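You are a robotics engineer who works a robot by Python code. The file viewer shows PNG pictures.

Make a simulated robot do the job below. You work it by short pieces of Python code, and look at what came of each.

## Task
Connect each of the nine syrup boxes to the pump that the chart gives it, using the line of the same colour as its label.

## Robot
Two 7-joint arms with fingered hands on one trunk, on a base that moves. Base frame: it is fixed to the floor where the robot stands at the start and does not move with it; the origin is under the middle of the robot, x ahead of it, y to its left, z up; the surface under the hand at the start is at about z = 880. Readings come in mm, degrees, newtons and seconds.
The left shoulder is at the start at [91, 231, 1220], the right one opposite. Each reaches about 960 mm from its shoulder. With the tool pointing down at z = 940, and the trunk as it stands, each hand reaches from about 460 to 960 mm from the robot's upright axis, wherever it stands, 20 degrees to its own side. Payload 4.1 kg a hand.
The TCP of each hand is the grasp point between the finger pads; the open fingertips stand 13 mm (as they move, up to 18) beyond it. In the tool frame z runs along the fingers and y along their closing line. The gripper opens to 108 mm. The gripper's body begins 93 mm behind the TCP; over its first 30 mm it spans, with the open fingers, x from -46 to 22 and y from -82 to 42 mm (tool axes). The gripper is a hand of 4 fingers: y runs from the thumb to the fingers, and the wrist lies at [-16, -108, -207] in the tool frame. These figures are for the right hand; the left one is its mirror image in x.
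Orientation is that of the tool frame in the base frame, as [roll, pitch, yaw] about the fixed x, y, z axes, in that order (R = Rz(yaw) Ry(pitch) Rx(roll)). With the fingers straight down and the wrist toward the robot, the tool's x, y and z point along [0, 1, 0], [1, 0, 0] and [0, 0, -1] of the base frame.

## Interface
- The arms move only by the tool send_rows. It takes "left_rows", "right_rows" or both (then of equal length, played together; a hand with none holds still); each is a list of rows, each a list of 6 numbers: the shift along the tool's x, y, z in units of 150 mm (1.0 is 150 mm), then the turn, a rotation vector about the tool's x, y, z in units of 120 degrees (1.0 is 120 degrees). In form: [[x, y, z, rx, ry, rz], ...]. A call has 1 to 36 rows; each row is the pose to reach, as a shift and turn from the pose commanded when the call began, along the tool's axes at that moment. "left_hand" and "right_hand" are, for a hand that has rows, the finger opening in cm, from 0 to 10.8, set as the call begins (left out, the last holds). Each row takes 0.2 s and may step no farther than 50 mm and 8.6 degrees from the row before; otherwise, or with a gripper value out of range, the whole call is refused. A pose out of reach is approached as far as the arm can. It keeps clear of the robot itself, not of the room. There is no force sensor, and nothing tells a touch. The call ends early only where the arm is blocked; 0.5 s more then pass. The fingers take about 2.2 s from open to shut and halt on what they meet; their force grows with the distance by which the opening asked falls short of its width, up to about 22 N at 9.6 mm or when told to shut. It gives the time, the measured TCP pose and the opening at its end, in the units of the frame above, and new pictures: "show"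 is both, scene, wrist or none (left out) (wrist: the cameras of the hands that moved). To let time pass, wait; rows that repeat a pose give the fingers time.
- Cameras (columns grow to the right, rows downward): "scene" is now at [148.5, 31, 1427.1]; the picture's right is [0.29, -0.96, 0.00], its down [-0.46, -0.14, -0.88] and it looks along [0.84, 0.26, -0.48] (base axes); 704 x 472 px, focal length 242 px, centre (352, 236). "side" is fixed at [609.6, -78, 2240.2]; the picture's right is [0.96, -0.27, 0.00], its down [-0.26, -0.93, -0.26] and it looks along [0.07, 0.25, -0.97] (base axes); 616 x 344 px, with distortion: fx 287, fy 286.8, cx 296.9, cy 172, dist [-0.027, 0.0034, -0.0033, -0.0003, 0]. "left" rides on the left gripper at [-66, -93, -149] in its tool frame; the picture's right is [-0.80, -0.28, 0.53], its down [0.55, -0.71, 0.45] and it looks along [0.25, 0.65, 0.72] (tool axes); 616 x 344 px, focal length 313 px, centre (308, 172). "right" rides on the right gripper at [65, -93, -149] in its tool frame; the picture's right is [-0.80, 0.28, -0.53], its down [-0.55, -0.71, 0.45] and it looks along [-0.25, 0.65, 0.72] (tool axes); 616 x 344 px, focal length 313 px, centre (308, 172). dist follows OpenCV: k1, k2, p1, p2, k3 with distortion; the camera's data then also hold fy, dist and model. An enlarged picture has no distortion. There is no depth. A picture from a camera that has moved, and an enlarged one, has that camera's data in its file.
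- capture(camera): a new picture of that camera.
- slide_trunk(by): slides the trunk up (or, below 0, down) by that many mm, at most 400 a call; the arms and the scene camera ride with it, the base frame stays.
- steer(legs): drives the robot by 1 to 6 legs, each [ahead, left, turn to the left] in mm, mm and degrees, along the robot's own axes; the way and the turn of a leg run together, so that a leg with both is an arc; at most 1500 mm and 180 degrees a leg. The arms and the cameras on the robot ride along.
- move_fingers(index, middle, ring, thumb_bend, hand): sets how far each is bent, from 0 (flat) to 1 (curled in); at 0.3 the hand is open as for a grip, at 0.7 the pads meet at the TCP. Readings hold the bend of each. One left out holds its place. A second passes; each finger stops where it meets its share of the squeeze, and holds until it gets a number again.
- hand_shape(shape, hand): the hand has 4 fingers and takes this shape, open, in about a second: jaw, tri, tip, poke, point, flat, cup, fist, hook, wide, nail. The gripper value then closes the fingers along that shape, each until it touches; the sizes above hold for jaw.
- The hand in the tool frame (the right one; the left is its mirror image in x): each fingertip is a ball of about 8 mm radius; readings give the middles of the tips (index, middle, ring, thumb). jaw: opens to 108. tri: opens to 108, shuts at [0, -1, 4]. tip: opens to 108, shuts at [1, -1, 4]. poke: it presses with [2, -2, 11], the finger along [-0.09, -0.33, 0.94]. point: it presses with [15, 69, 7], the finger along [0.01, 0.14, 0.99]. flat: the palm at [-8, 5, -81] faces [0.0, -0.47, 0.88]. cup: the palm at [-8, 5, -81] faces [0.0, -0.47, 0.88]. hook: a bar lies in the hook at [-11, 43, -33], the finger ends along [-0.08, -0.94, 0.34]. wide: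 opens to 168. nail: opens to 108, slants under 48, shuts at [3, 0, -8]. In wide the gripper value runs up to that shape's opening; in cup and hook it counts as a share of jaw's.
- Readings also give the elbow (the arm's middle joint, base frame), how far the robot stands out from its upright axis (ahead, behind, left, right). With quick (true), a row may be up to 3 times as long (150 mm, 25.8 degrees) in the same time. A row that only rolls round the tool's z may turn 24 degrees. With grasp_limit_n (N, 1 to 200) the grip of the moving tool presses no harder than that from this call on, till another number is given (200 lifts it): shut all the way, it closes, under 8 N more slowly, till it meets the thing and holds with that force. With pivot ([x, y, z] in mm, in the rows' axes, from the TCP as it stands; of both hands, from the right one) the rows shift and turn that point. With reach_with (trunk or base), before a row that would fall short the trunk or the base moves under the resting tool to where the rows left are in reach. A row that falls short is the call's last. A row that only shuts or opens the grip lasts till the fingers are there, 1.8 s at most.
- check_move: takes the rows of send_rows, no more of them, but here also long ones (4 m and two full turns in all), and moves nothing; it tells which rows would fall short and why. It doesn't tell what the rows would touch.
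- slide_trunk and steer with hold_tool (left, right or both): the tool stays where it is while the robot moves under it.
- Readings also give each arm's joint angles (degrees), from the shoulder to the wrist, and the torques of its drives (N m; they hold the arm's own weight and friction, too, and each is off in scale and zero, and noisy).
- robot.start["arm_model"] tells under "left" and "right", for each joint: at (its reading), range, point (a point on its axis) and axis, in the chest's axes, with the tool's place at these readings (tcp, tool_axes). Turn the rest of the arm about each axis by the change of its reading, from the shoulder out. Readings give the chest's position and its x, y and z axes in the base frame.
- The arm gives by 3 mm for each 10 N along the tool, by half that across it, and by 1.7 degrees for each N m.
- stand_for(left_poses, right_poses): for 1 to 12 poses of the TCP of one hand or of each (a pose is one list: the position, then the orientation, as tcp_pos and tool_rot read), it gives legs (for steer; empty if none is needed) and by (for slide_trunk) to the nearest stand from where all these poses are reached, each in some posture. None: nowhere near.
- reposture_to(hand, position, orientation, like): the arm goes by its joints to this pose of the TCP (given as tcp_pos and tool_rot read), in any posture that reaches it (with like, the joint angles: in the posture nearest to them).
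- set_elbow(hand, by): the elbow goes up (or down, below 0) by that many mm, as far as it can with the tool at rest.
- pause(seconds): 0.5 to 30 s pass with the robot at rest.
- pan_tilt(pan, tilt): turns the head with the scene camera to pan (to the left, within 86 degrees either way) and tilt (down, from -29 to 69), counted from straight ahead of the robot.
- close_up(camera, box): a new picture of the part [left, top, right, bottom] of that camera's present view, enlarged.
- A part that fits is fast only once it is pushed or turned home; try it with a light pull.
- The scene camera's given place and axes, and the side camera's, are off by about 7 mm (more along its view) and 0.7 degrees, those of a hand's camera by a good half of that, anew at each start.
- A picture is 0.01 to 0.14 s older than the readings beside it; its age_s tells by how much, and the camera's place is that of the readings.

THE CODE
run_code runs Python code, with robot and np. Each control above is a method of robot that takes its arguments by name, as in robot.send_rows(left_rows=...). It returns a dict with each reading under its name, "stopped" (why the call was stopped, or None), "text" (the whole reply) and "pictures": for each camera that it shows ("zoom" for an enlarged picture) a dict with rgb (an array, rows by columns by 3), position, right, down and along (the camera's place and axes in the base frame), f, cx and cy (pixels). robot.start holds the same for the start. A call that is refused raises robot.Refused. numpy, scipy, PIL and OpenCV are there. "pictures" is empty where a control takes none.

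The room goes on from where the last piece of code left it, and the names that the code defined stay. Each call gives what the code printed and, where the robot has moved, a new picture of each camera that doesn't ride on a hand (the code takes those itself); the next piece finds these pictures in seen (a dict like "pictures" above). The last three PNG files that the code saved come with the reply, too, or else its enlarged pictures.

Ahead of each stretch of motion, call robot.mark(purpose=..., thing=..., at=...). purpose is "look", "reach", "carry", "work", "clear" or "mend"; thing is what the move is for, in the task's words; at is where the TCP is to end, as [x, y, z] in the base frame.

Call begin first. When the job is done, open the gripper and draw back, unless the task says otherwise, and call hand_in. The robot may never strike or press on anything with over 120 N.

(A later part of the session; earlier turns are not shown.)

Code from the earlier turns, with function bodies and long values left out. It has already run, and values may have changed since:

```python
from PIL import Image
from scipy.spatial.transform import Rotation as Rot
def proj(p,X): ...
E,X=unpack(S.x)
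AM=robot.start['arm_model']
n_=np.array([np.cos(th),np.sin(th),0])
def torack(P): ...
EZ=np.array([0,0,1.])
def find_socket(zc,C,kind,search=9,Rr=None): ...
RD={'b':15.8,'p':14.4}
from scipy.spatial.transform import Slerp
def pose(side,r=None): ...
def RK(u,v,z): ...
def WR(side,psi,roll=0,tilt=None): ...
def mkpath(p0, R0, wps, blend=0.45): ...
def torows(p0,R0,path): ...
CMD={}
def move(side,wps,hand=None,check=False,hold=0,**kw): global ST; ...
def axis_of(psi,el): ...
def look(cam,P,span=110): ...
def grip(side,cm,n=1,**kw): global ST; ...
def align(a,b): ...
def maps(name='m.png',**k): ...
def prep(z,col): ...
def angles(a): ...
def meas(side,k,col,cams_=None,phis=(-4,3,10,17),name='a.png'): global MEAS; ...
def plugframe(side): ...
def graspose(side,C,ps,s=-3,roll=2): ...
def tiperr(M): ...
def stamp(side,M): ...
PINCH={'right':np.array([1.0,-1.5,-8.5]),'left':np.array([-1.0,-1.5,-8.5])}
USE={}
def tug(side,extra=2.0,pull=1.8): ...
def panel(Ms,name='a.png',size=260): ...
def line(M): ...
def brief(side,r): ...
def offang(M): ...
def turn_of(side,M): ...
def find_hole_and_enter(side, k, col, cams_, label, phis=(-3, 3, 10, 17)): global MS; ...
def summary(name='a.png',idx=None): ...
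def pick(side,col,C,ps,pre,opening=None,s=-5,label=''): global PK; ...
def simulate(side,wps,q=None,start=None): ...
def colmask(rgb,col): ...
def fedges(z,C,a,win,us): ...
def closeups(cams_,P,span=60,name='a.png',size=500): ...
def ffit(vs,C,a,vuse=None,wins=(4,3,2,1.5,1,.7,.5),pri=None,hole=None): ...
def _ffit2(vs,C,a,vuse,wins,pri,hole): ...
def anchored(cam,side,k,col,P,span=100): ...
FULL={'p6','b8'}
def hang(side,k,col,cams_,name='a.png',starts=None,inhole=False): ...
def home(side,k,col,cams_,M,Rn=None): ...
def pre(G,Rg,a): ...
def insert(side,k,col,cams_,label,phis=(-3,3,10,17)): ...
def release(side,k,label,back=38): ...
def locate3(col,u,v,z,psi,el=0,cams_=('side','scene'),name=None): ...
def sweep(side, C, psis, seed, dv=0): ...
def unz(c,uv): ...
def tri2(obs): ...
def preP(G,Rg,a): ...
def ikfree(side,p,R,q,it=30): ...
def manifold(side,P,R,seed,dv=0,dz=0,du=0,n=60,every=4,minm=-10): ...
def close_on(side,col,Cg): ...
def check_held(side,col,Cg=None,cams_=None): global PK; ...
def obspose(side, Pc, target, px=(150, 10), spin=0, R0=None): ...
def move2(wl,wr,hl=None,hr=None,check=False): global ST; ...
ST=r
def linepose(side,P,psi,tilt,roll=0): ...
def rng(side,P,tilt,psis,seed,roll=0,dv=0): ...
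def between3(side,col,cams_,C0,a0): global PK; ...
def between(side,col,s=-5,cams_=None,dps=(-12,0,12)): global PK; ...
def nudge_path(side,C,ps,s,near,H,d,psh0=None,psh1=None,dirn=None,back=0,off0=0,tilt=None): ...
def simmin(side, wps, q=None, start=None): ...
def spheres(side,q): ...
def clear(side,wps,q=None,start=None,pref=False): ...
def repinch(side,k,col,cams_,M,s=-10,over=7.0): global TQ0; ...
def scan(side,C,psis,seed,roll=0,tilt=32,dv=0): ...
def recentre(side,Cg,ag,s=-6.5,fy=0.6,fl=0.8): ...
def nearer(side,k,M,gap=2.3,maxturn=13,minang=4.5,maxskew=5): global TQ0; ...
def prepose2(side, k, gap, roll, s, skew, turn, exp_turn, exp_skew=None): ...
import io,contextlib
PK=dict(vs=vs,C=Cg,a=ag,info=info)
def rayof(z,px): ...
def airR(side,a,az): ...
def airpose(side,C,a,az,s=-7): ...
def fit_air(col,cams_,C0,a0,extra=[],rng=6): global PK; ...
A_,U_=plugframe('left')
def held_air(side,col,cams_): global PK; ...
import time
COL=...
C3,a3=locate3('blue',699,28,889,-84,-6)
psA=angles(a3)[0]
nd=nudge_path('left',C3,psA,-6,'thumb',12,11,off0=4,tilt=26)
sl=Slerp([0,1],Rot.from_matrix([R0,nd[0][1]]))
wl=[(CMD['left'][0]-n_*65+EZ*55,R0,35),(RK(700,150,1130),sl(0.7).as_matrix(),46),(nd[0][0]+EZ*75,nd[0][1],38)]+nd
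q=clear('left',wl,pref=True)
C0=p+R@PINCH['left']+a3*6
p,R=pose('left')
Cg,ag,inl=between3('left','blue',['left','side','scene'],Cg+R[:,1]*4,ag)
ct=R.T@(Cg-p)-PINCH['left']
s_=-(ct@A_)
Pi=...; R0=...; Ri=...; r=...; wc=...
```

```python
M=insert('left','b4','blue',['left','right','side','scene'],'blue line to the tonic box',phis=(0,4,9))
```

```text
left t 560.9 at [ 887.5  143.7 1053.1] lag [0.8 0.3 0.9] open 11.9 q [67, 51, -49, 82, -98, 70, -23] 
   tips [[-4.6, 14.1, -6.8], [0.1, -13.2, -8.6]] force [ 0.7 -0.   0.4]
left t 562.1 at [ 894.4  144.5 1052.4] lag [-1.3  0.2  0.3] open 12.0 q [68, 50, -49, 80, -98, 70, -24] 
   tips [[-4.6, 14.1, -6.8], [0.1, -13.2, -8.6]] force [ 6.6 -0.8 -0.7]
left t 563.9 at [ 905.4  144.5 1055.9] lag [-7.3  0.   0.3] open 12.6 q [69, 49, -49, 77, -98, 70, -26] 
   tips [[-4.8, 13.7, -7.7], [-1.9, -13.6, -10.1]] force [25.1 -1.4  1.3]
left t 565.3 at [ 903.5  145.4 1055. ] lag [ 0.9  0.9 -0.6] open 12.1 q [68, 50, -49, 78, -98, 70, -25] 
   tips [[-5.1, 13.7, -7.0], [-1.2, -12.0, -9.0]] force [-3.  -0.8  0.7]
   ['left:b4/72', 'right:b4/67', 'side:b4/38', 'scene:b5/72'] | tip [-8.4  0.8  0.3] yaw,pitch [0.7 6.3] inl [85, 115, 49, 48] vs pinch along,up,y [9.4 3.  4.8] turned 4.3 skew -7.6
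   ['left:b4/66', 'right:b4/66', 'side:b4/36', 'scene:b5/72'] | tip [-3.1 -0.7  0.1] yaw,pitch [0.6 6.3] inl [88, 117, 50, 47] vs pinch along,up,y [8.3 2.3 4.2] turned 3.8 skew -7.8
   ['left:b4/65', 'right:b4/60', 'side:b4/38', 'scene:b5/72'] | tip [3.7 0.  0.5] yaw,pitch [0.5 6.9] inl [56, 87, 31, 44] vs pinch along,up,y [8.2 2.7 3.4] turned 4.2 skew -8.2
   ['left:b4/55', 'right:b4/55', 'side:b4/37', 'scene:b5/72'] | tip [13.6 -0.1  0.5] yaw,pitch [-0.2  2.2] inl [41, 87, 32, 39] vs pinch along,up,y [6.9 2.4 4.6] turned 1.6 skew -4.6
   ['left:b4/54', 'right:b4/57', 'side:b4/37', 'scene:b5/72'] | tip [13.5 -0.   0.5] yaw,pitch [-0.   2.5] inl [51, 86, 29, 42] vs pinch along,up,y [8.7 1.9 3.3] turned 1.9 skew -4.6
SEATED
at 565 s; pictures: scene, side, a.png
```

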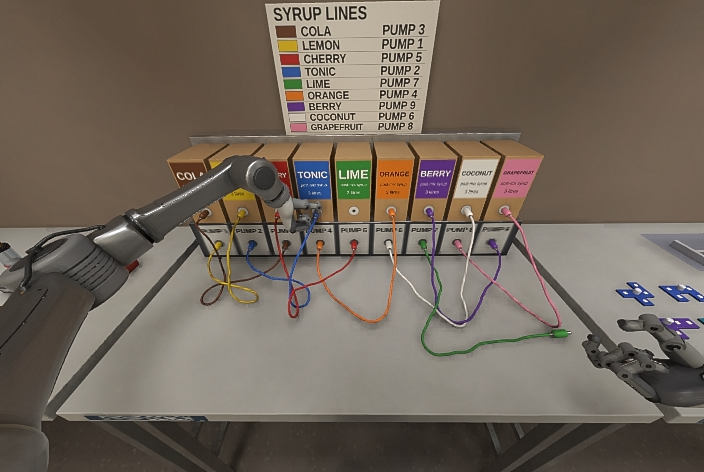

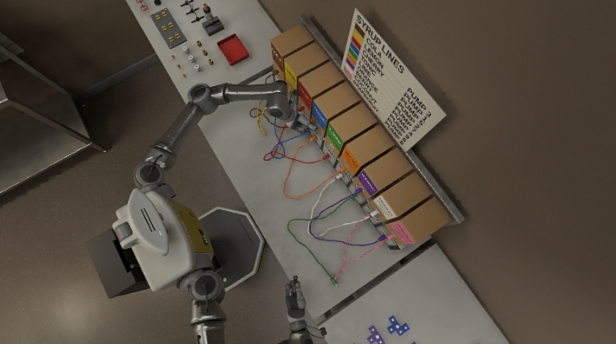

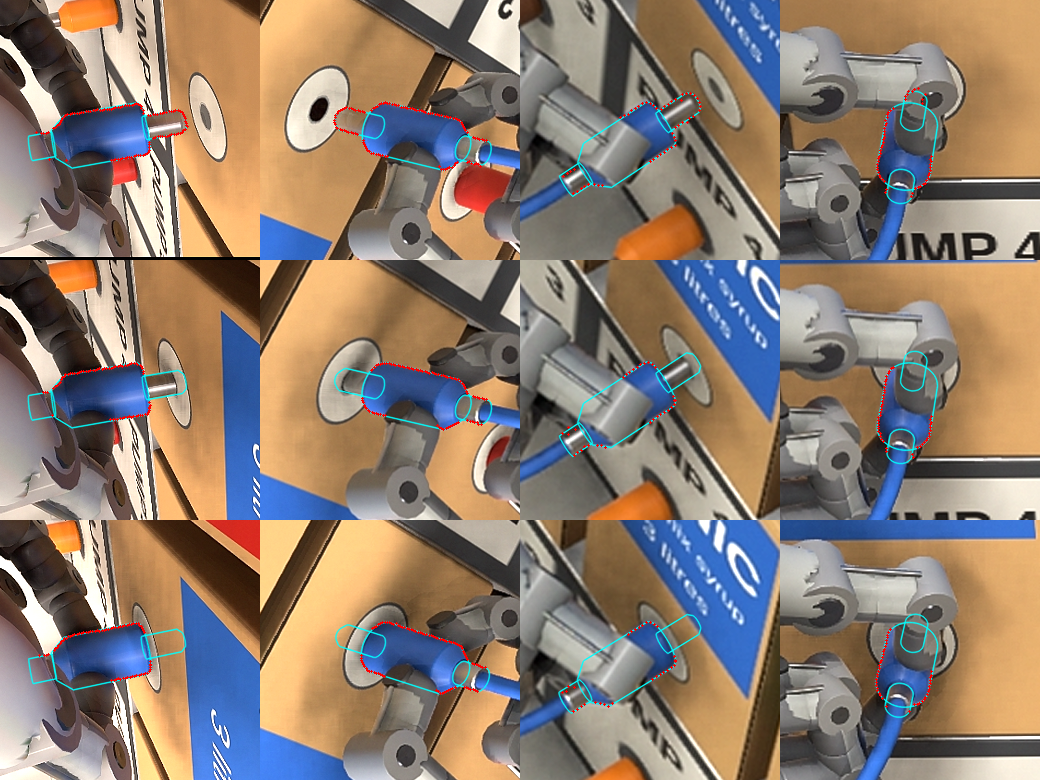

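```python
release('left','b4','blue line at the tonic box')
for k in ('b4','b3'):
    M=hang('left',k,COL[k],['left','side','right'],starts=[(0,0,d) for d in(12,14)],inhole=True); line(M)
Cg,ag=locate3('green',627,-450,887,-85,0,name='b.png')
closeups(['side','scene'],RK(630,-440,890),200,'a.png',600)
maps()
```

```text
left t 566.6 at [ 902.5  144.2 1056.7] lag [-0.1 -0.4  1.1] open 27.7 q [68, 50, -49, 78, -98, 70, -25] 
   tips [-1.1, 21.7, -7.6] [-0.9, -23.0, -8.5]
left t 567.5 at [ 883.2  174.7 1069.3] lag [ 0.1  0.7 -0.2] open 27.7 q [67, 55, -48, 83, -96, 71, -25] 
   ['left:b4/56', 'side:b4/44', 'right:b4/57'] | tip [13.4  0.   0.5] yaw,pitch [0.1 2.7] inl [84, 58, 110] vs pinch along,up,y [ 29.5 -30.5   3.9] turned 2.0 skew -4.5
   ['left:b3/56', 'side:b3/41', 'right loose'] | tip [13.4  0.2  0.1] yaw,pitch [0.7 0.4] inl [112, 55, 60] vs pinch along,up,y [29.6 72.1 48.5] turned 1.6 skew -2.2
green [ 625.3 -447.2  888.2] [-84.2  -1.2] inliers [80, 144]
at 567 s; pictures: scene, side, b.png, a.png, m.png
```

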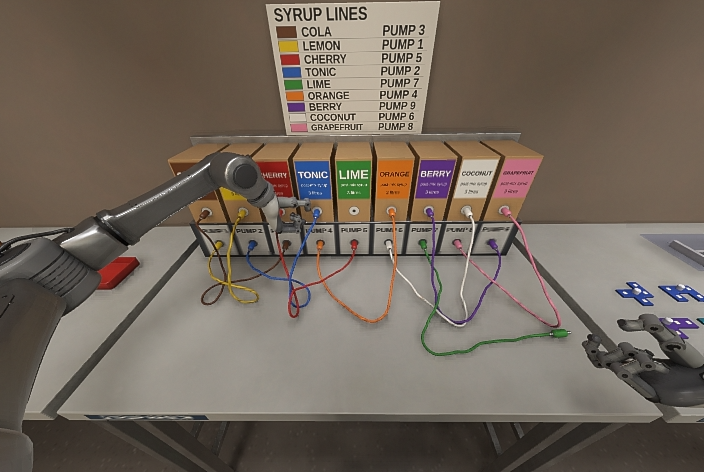

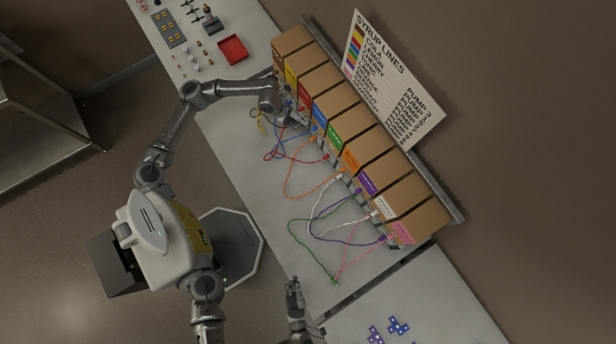

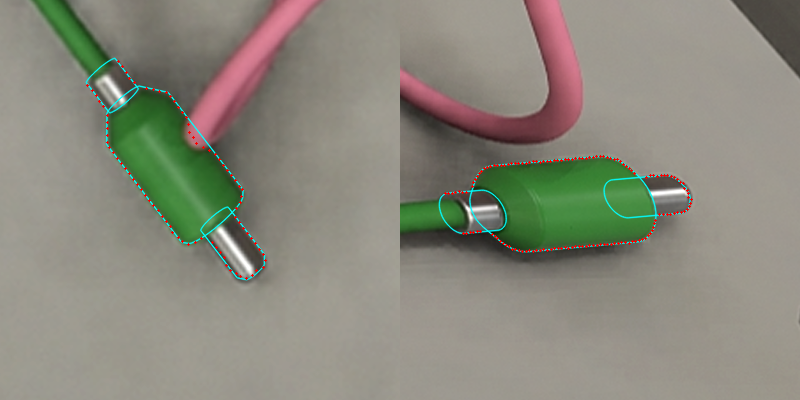

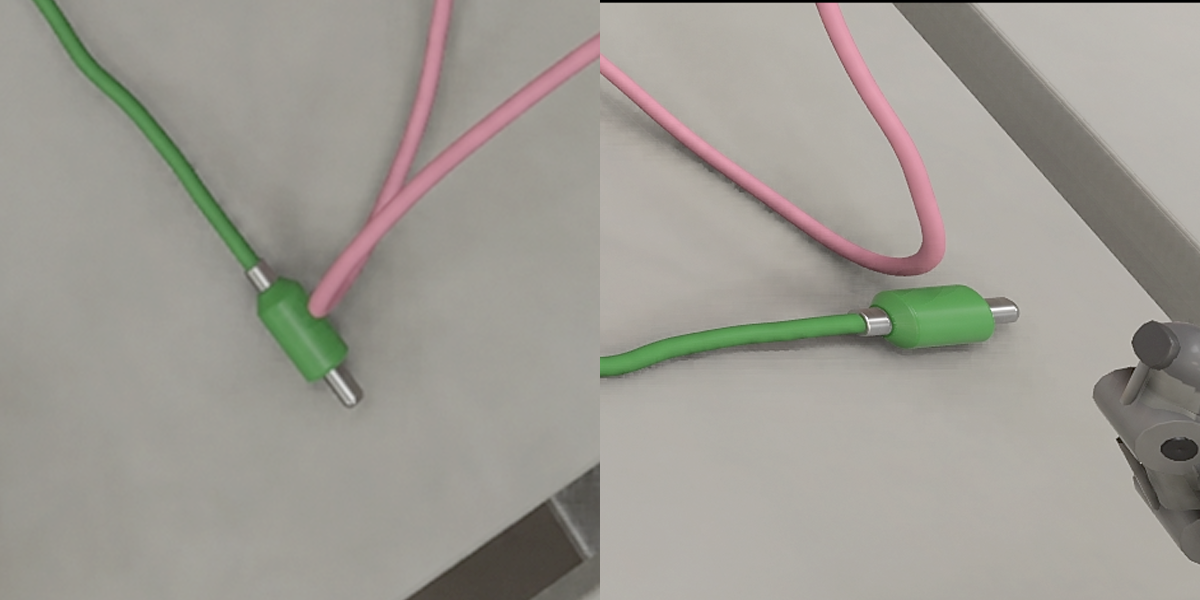

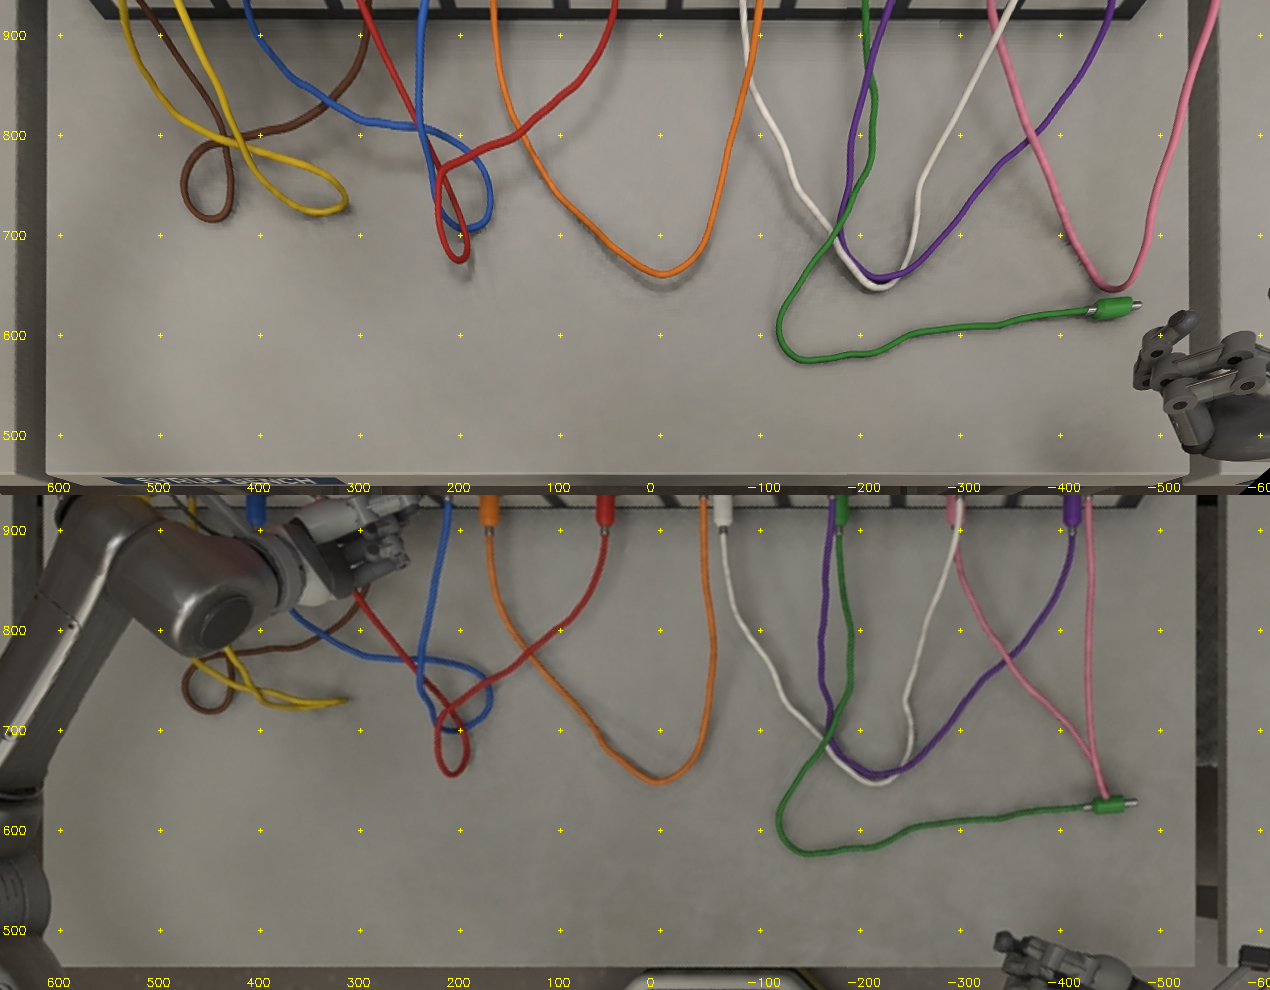

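```python
def visible(cam,P,m=25):
    z=robot.capture(camera=cam)['pictures'][cam]; H,W=z['rgb'].shape[:2]
    if (P-z['position'])@z['along']<60: return False
    x,y=proj(z,P); return m<x<W-m and m<y<H-m
def survey(keys,cams_=('side','scene','left','right')):
    out={}
    for k in keys:
        vs=[];used=[]
        for cam in cams_:
            if cam in('left','right') and not visible(cam,X[k]-n_*15): continue
            z=look(cam,X[k]-n_*17,100); f=find_socket(z,X[k],k[0],search=9)
            if f is not None and f['inl']>=(26 if cam=='side' else 36) and abs(f['r']-RD[k[0]])<0.8:
                d0=X[k]-z['position']; d1=f['P']-z['position']; A=align(d1/np.linalg.norm(d1),d0/np.linalg.norm(d0))
                for b in('right','down','along'): z[b]=A@z[b]
                z['loose']=None
                if cam in USE: z['use']=USE[cam]
                vs.append(prep(z,COL[k])); used.append('%s/%d'%(cam,f['inl']))
        if not vs: print(k,'no view'); continue
        o=[]
        for dep in (12,14):
            try: o.append(ffit(vs,X[k]-n_*(29-dep),n_.copy(),vuse=[(1,0,1) if z.get('use',(1,))[0] else(0,0,0) for z in vs],wins=(3,2,1.5,1,.7,.5),hole=X[k]))
            except Exception as e: pass
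        if not o: print(k,'no fit'); continue
        C,a,inl,info=max(o,key=lambda o:sum(o[2])); out[k]=dict(C=C,a=a,vs=vs,info=info)
        print(k,COL[k],'depth %.1f'%((C+a*29-X[k])@n_),'yaw,pitch',np.round(angles(a),1),used,inl)
    return out
SV=survey([k for k in sorted(COL) if k in FULL]); Image.new('RGB',(8,8)).save('t.png')
```

```text
b1 brown depth 13.1 yaw,pitch [ 2.1 -0.5] ['side/31', 'scene/56'] [55, 73]
b2 yellow depth 13.4 yaw,pitch [1.3 1.3] ['scene/57'] [71]
b3 red depth 13.5 yaw,pitch [ 0.7 -0.3] ['side/39', 'left/56', 'right/37'] [55, 110, 57]
b4 blue depth 13.4 yaw,pitch [0.2 2.6] ['side/42', 'scene/57', 'left/56', 'right/57'] [57, 65, 94, 110]
b6 orange depth 13.7 yaw,pitch [-0.   0.6] ['side/47', 'scene/57', 'right/57'] [58, 61, 113]
b7 purple depth 13.6 yaw,pitch [-0.2 -0.9] ['side/46', 'scene/57'] [59, 64]
b8 white depth 11.5 yaw,pitch [-3.   0.2] ['scene/57'] [65]
b9 pink depth 13.7 yaw,pitch [-1.3 -0.1] ['side/51', 'scene/57'] [61, 76]
p1 yellow depth 14.1 yaw,pitch [ 0.2 -0.2] ['side/36', 'scene/53', 'right/51'] [18, 59, 78]
p2 blue depth 14.2 yaw,pitch [0.7 0. ] ['side/41', 'scene/54', 'right/56'] [50, 68, 85]
p3 brown depth 13.7 yaw,pitch [-0.7  0.2] ['scene/55', 'right/55'] [60, 96]
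p4 orange depth 13.6 yaw,pitch [-0.3  0.9] ['side/41', 'scene/57', 'left/51', 'right/43'] [55, 63, 93, 86]
p5 red depth 14.0 yaw,pitch [-2.   0.7] ['side/42', 'scene/56', 'right/57'] [55, 63, 111]
p6 white depth 13.8 yaw,pitch [1.3 0.7] ['scene/49', 'right/52'] [65, 108]
p7 green depth 13.8 yaw,pitch [-0.9  0.8] ['side/31', 'scene/56', 'right/56'] [31, 66, 114]
p8 pink depth 14.3 yaw,pitch [0.9 0.2] ['side/27', 'scene/51'] [46, 69]
p9 purple depth 13.0 yaw,pitch [-0.8  0.1] ['side/28', 'scene/56'] [57, 74]
at 567 s; pictures: t.png
```

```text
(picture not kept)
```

```python
CG,aG=Cg.copy(),ag.copy(); psG=angles(aG)[0]; CG[2]=887.3; aG=axis_of(psG,0)
G,R=graspose('right',CG,psG,s=-6,roll=0)
R0=CMD['right'][1]; sl=Slerp([0,1],Rot.from_matrix([R0,R])); print('turn',np.degrees(Rot.from_matrix(R0.T@R).magnitude()))
Gb=G-aG*42-n_*3
wr=[(RK(520,-350,1080),sl(0.6).as_matrix(),40),(Gb+EZ*70-n_*25,R,35),(Gb+EZ*3,R,18),(G+EZ*1.5-aG*10,R,14),(G,R,8)]
q=clear('right',wr,pref=True); q2=clear('right',wr); move('right',wr,check=True)
Pi,Ri=X['b5']-n_*45,WR('right',0,66)
wc=[(G+EZ*60-n_*50,R,25),(RK(600,-250,1100),WR('right',-45,30),45),(RK(720,-20,1130),WR('right',-5,60),45),(Pi-n_*50+EZ*35,Ri,38),(Pi,Ri,20)]
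clear('right',wc,q=q,start=(G,R),pref=True); clear('right',wc,q=q2,start=(G,R))
print(robot.check_move(right_rows=torows(*CMD['right'],[w[:2] for w in wr+wc]))['text'][:500])
print(AM['right']['range'], ST['right_elbow'] if 'right_elbow' in ST else [k for k in ST])
```

```text
turn 137.89942012015928
margin 6 q [84, 66, -113, 85, -84, 99, 36] | rack clearance,row,part (119, 23, 1) | table (33, 25, 9)
margin -50 q [-68, 194, -16, 86, -10, 58, -6] | rack clearance,row,part (153, 25, 2) | table (33, 25, 9)
26 right hand would fall short: row 18, 19, 20, 21, 22, 23, 24, 25, 26 (row 18: joint 1, 2 at its end (1 is at the shoulder); short by 24.0 mm and 8.0 degrees; another posture of the arm reaches the last pose; with reach_with the robot looks for a place from which the rows are in reach)
right fingertips at the last pose, as now bent (base frame): [[703.0, -252.0, 888.0], [716.0, -213.0, 919.0], [712.0, -193.0, 918.0], [745.0, -233.0, 889.0]]
margin 12 q [89, 46, -80, 81, -90, 52, -8] | rack clearance,row,part (40, 23, 7) | table (42, 0, 9)
margin -47 q [-61, 178, 43, 79, -18, 21, -48] | rack clearance,row,part (40, 23, 7) | table (42, 0, 9)
right hand would fall short: row 2, 3, 4, 5, 6, 7, 8, 9, 10 (row 2: joint 1, 2 at its end (1 is at the shoulder); short by 29.0 mm and 10.0 degrees; another posture of the arm reaches the last pose; with reach_with the robot looks for a place from which the rows are in reach)
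right fingertips at the last pose, as now bent (base frame): [[830.0, 279.0, 1040.0], [805.0, 253.0, 1077.0], [785.0, 250.0, 1080.0], [824.0, 296.0, 1082.0]]
[[-66.0, 170.0], [-23.0, 147.0], [-147.0, 147.0], [2.0, 144.0], [-164.0, 164.0], [-115.0, 115.0], [-172.0, 172.0]] [276.3, -486.6, 1326.7]
at 567 s; pictures: scene, side
```

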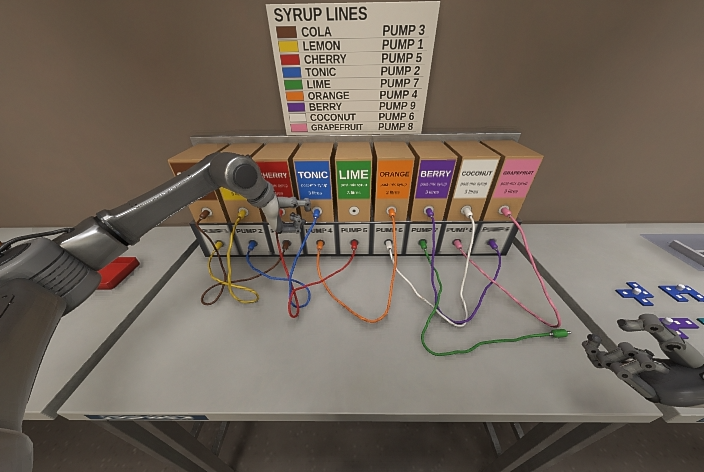

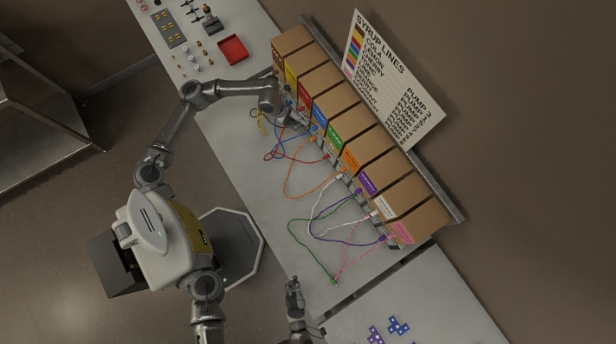

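```python
A_r,U_r=plugframe('right'); print('now A',np.round(angles(R0@A_r),0),'z',np.round(angles(R0[:,2]),0))
tail=[(Gb+EZ*3,R,18),(G+EZ*1.5-aG*10,R,14),(G,R,8)]
cands=[]
for P1 in [(640,-380,1130),(660,-430,1100),(620,-330,1120),(600,-450,1060)]:
  for f in (0.25,0.4,0.55):
    w=[(RK(*P1),sl(f).as_matrix(),45),(Gb+EZ*75-n_*15,R,35)]+tail
    rows=torows(*CMD['right'],mkpath(*CMD['right'],w)); t=robot.check_move(right_rows=rows[:36])['text']
    b=io.StringIO()
    with contextlib.redirect_stdout(b): clear('right',w)
    print(P1,f,len(rows),t[:70].replace('\n',' '),'|',b.getvalue().strip()[:70])
```

```text
now A [4. 5.] z [61. 24.]
(640, -380, 1130) 0.25 27 every row is in reach right fingertips at the last pose, as now bent ( | margin -9 q [63, 67, -78, 85, -100, 117, 35] | rack clearance,row,part
(640, -380, 1130) 0.4 27 every row is in reach right fingertips at the last pose, as now bent ( | margin -15 q [56, 66, -67, 85, -106, 122, 34] | rack clearance,row,par
(640, -380, 1130) 0.55 27 every row is in reach right fingertips at the last pose, as now bent ( | margin -21 q [51, 64, -57, 85, -111, 127, 32] | rack clearance,row,par
(660, -430, 1100) 0.25 26 every row is in reach right fingertips at the last pose, as now bent ( | margin -4 q [69, 68, -87, 85, -96, 112, 36] | rack clearance,row,part 
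(660, -430, 1100) 0.4 26 every row is in reach right fingertips at the last pose, as now bent ( | margin -10 q [62, 67, -76, 85, -101, 118, 35] | rack clearance,row,par
(660, -430, 1100) 0.55 26 every row is in reach right fingertips at the last pose, as now bent ( | margin -16 q [55, 66, -65, 85, -107, 123, 33] | rack clearance,row,par
(620, -330, 1120) 0.25 26 every row is in reach right fingertips at the last pose, as now bent ( | margin -12 q [59, 67, -72, 85, -103, 120, 34] | rack clearance,row,par
(620, -330, 1120) 0.4 26 every row is in reach right fingertips at the last pose, as now bent ( | margin -19 q [53, 65, -61, 85, -109, 125, 33] | rack clearance,row,par
(620, -330, 1120) 0.55 26 every row is in reach right fingertips at the last pose, as now bent ( | margin -32 q [-70, 177, 7, 80, -39, 68, 14] | rack clearance,row,part 
(600, -450, 1060) 0.25 26 every row is in reach right fingertips at the last pose, as now bent ( | margin -10 q [61, 67, -75, 85, -101, 118, 35] | rack clearance,row,par
(600, -450, 1060) 0.4 26 every row is in reach right fingertips at the last pose, as now bent ( | margin -16 q [55, 66, -64, 85, -107, 124, 33] | rack clearance,row,par
(600, -450, 1060) 0.55 26 every row is in reach right fingertips at the last pose, as now bent ( | margin -23 q [48, 63, -53, 86, -114, 130, 31] | rack clearance,row,par
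at 567 s; pictures: scene, side
```

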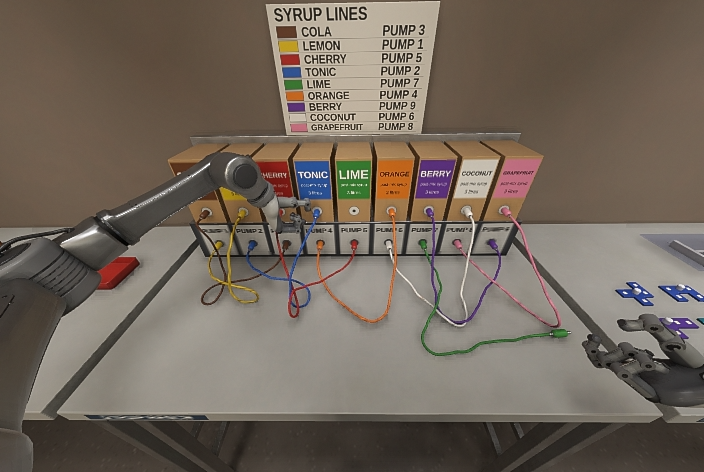

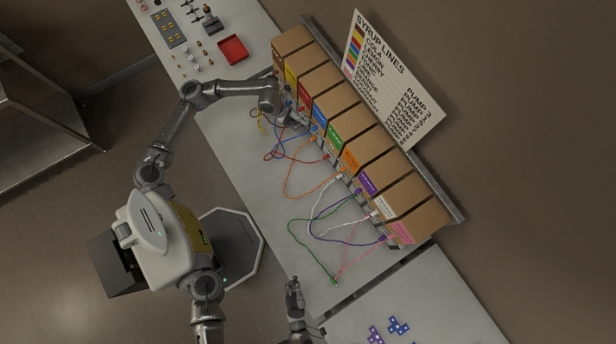

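```python
wr=[(RK(665,-435,1105),sl(0.22).as_matrix(),45),(Gb+EZ*75-n_*15,R,35)]+tail
Po,Ro=obspose('left',RK(640,560,1190),(X['b4']+X['b5'])/2-EZ*30,px=(120,20),spin=-10)
wl=[(CMD['left'][0]-n_*65+EZ*60,CMD['left'][1],30),(Po,Ro,30)]
clear('left',wl,pref=True); clear('right',wr,pref=True); r=move2(wl,wr,check=True)
if 'short' not in r['text']:
    robot.mark(purpose='reach',thing='green line, second end',at=G.round().tolist())
    move2(wl,wr)
    p,Rr=pose('right'); Cg,ag,inl=between3('right','green',['right','side'],CG,aG); panel([PK],'b.png',400)
    z=robot.capture(camera='right')['pictures']['right']; Image.fromarray(z['rgb']).resize((1232,688)).save('a.png')
```

```text
margin 33 q [-12, 89, 1, 109, -23, 47, -84] | rack clearance,row,part (41, 0, 7) | table (174, 0, 9)
margin 8 q [84, 66, -113, 85, -84, 99, 36] | rack clearance,row,part (119, 24, 1) | table (33, 26, 9)
27 every row is in reach
left fingertips at the last pose, as now bent (base frame): [[519.0, 554.0, 1120.0], [478.0, 584.0, 1132.0], [459.0, 578.0, 1134.0], [508.0, 564.0, 1162.0]]
right fingertips at the last pose, as now bent (base frame): [[703.0, -252.0, 888.0], [716.0, -213.0, 919.0], [712.0, -193.0, 918.0], [745.0, -233.0, 889.0]]
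left t 573.9 at [ 655.1  380.2 1143.3] lag [-1.3  1.   0.8] open 27.5 q [-5, 74, 9, 106, -45, 58, -66] 
right t 573.9 at [ 623.7 -444.2  881.1] lag [0.2 0.8 0.3] open 30.4 q [83, 66, -112, 85, -85, 100, 36] 
  between [78, 43] vs pinch along,up,y [ 4.9 -1.8  0.5] turned -2.6 skew 1.5 [ 624.9 -445.3  887. ] [-85.7  -2.5]
at 574 s; pictures: scene, side, b.png, a.png
```

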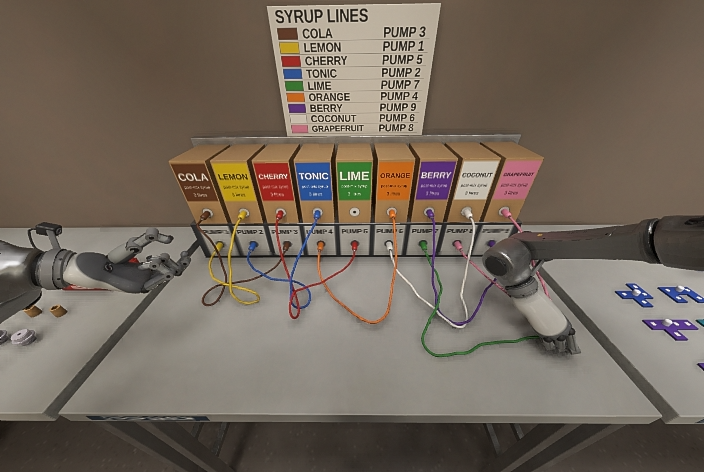

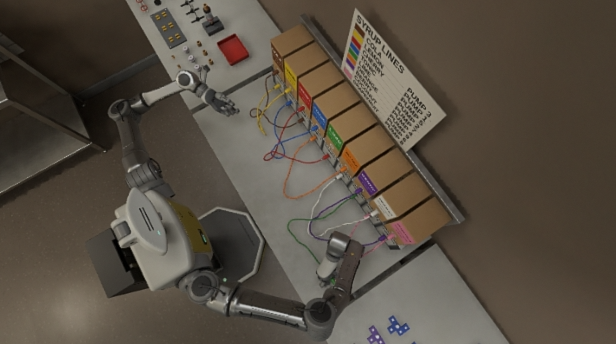

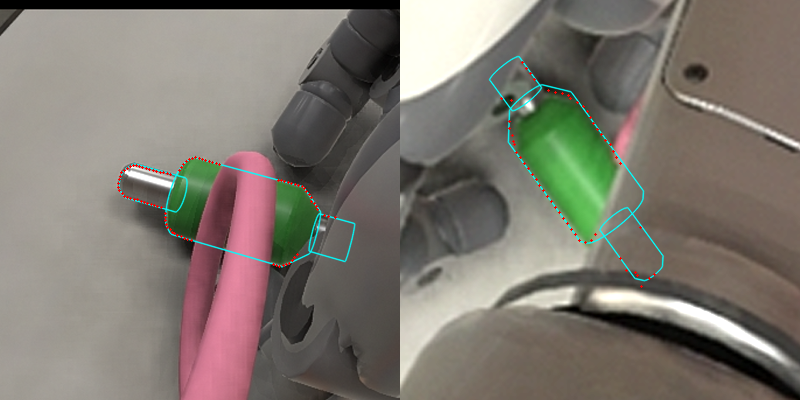

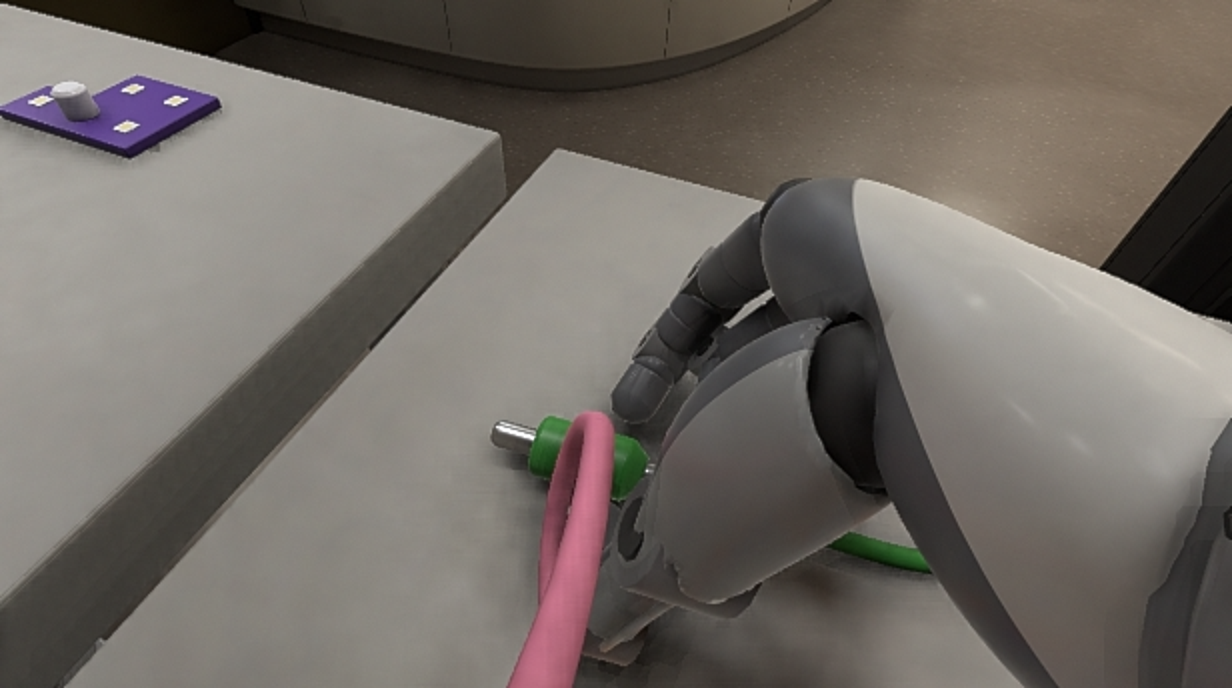

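```python
r=grip('right',0.0,n=5)
p,Rr=pose('right'); Cg,ag,inl=between3('right','green',['right','side'],Cg,ag); panel([PK],'b.png',400)
ct=Rr.T@(Cg-p)-PINCH['right']; s_=-(ct@A_r); print(s_)
Pi,Ri=prepose2('right','b5',10,66,s_,-2,1,8,-5)
p0,R0=CMD['right']
wc=[(p0+EZ*14-n_*30-aG*22,R0,14),(RK(570,-370,990),WR('right',-72,8),35),(RK(600,-200,1110),WR('right',-40,35),45),(RK(720,0,1135),WR('right',-5,60),45),(Pi-n_*55+EZ*38,Ri,38),(Pi,Ri,18)]
clear('right',wc,pref=True); clear('right',wc); r=move('right',wc,check=True)
```

```text
right t 575.8 at [ 622.8 -445.2  882.4] lag [-0.8 -0.1  1.6] open 12.5 q [83, 66, -112, 85, -85, 100, 36] 
   tips [3.5, 13.5, -7.0] [1.7, -13.6, -9.4]
  between [72, 38] vs pinch along,up,y [ 3.7 -2.8  1.5] turned -3.6 skew -0.6 [ 622.8 -445.2  887.4] [-83.7  -3.5]
-3.7017692873924473
margin 14 q [88, 43, -80, 78, -88, 53, -10] | rack clearance,row,part (28, 24, 7) | table (35, 0, 9)
margin 12 q [89, 43, -81, 78, -87, 52, -10] | rack clearance,row,part (28, 24, 7) | table (35, 0, 9)
25 every row is in reach
right fingertips at the last pose, as now bent (base frame): [[834.0, 294.0, 1043.0], [807.0, 257.0, 1077.0], [787.0, 255.0, 1079.0], [829.0, 304.0, 1069.0]]
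at 576 s; pictures: scene, side, b.png
```

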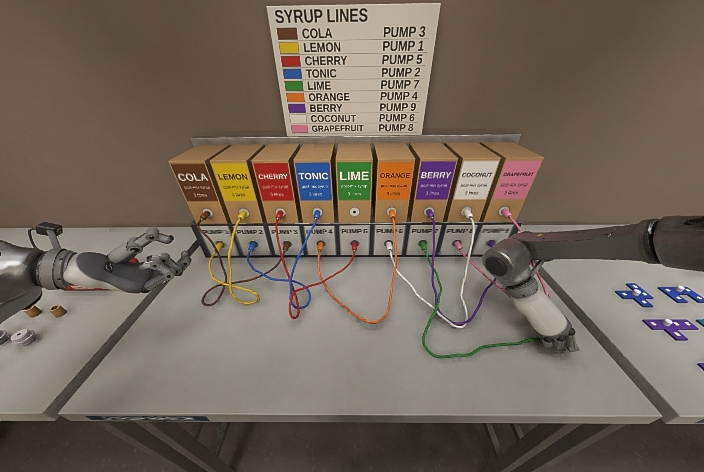

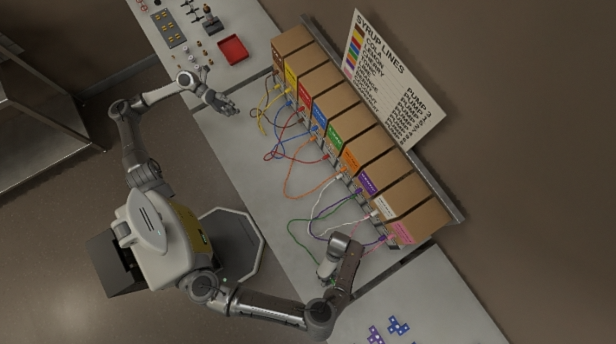

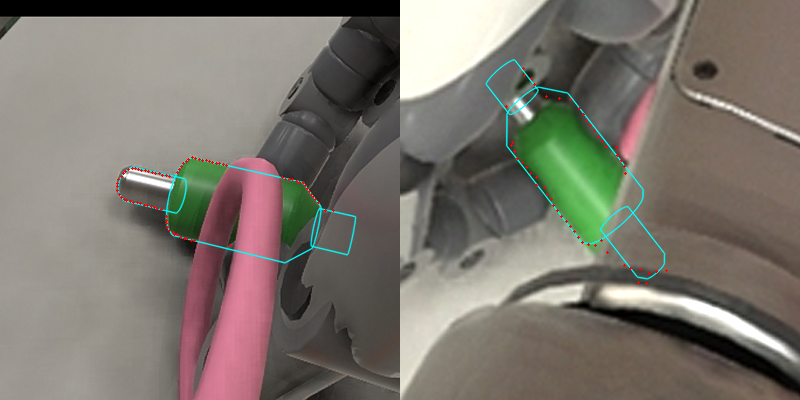

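```python
robot.mark(purpose='carry',thing='green line to the lime box',at=Pi.round().tolist())
move('right',wc)
for i in range(2):
    M=stamp('right',meas('right','b5','green',['right','left','side','scene'],phis=(-10,-3,3,10,17,24))); line(M); time.sleep(1.0)
MS=[M]; summary(); maps()
```

```text
right t 581.5 at [ 885.1   54.6 1052. ] lag [-0.2  1.2 -0.9] open 11.0 q [89, 44, -81, 79, -87, 52, -10] 
   ['right:b5/72', 'left:b5/66', 'side:b5/40', 'scene loose'] | tip [-5.5  8.8 -5.6] yaw,pitch [4.4 0.1] inl [102, 115, 48, 44] vs pinch along,up,y [ 8.2 -3.   3.3] turned -2.9 skew -3.8
   ['right:b5/72', 'left:b5/66', 'side:b5/39', 'scene loose'] | tip [-5.5 10.  -6.4] yaw,pitch [6.4 0.3] inl [100, 121, 50, 44] vs pinch along,up,y [ 8.4 -3.6  4.1] turned -4.6 skew -4.9
   ['right:b5/72', 'left:b5/66', 'side:b5/39', 'scene loose'] | tip [-5.5 10.  -6.4] yaw,pitch [6.4 0.3] inl [100, 121, 50, 44] vs pinch along,up,y [ 8.4 -3.6  4.1] turned -4.6 skew -4.9
at 584 s; pictures: scene, side, a.png, m.png
```

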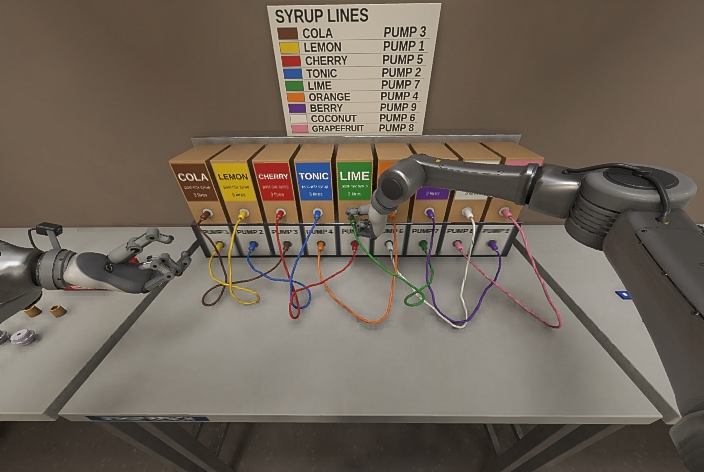

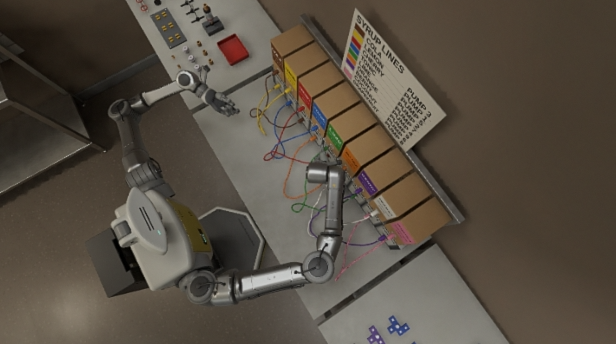

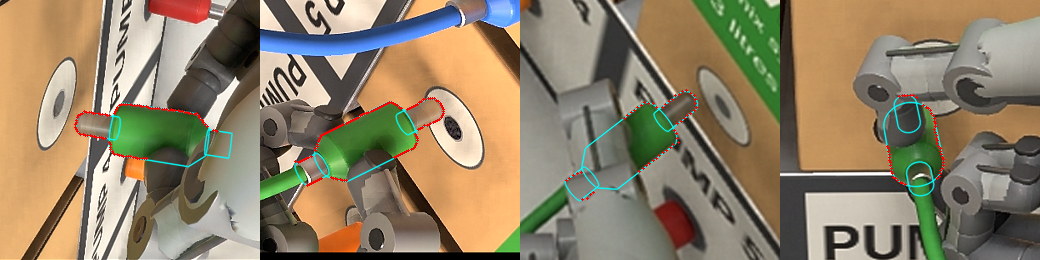

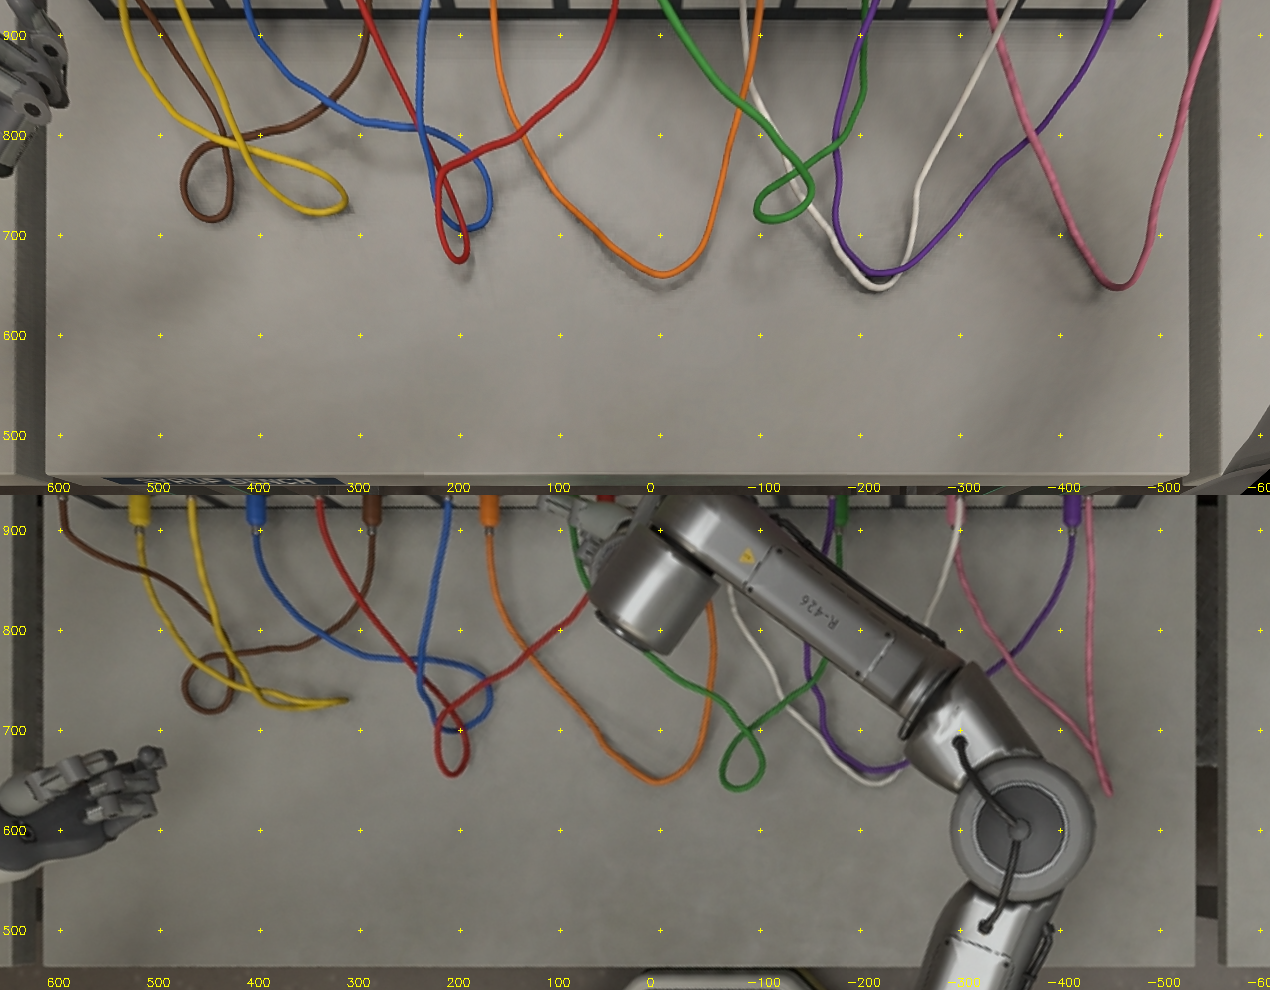

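```python
M=insert('right','b5','green',['right','left','side','scene'],'green line to the lime box',phis=(-10,-5,0))
```

```text
right t 585.0 at [ 888.5   47.4 1058.9] lag [ 0.3  0.3 -0.6] open 10.9 q [91, 44, -83, 80, -90, 53, 0] 
   tips [[1.7, 13.7, -6.9], [1.7, -13.6, -9.4]] force [ 2.3  1.4 -2.2]
right t 586.3 at [ 895.9   48.9 1057.6] lag [-1.2  1.8 -0.8] open 11.4 q [91, 44, -82, 78, -89, 53, -2] 
   tips [[1.7, 13.7, -6.9], [1.7, -13.6, -9.4]] force [ 2.8 -0.3  0.8]
right t 588.0 at [ 906.7   48.3 1057.3] lag [-7.3  1.3 -0.9] open 12.2 q [91, 42, -82, 74, -88, 54, -5] 
   tips [[5.3, 13.8, -7.6], [1.1, -12.3, -9.6]] force [16.5 -1.8  5. ]
right t 589.3 at [ 904.6   48.6 1055.7] lag [ 0.7  1.6 -2.5] open 11.2 q [91, 43, -82, 76, -89, 53, -3] 
   tips [[5.3, 13.8, -7.6], [0.6, -13.4, -9.1]] force [-3.6 -4.2  4.6]
   ['right:b5/72', 'left:b5/65', 'side:b5/34', 'scene loose'] | tip [-5.6 10.2 -6.4] yaw,pitch [6.7 0.3] inl [100, 122, 50, 46] vs pinch along,up,y [ 8.3 -3.7  4.1] turned -4.9 skew -5.0
   ['right:b5/65', 'left:b5/66', 'side:b5/38', 'scene loose'] | tip [-2.9 -0.1  1.1] yaw,pitch [-0.4 -0.1] inl [101, 113, 48, 34] vs pinch along,up,y [ 7.8 -4.2  3. ] turned -4.6 skew -4.9
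   ['right:b5/65', 'left:b5/63', 'side:b5/37', 'scene loose'] | tip [ 3.9 -0.1  0.3] yaw,pitch [-0.4 -0.4] inl [64, 84, 33, 34] vs pinch along,up,y [ 7.4 -2.4  3. ] turned -4.7 skew -4.6
   ['right:b5/55', 'left:b5/56', 'side:b5/39', 'scene loose'] | tip [13.7  0.1  0.1] yaw,pitch [ 0.6 -0. ] inl [63, 79, 29, 33] vs pinch along,up,y [ 6.4 -2.7  3.1] turned -5.1 skew -5.6
   ['right:b5/55', 'left:b5/56', 'side:b5/42', 'scene loose'] | tip [13.6  0.   0.2] yaw,pitch [0.2 0.7] inl [64, 82, 28, 33] vs pinch along,up,y [ 8.3 -2.1  1.7] turned -4.6 skew -5.9
SEATED
at 589 s; pictures: scene, side, a.png
```

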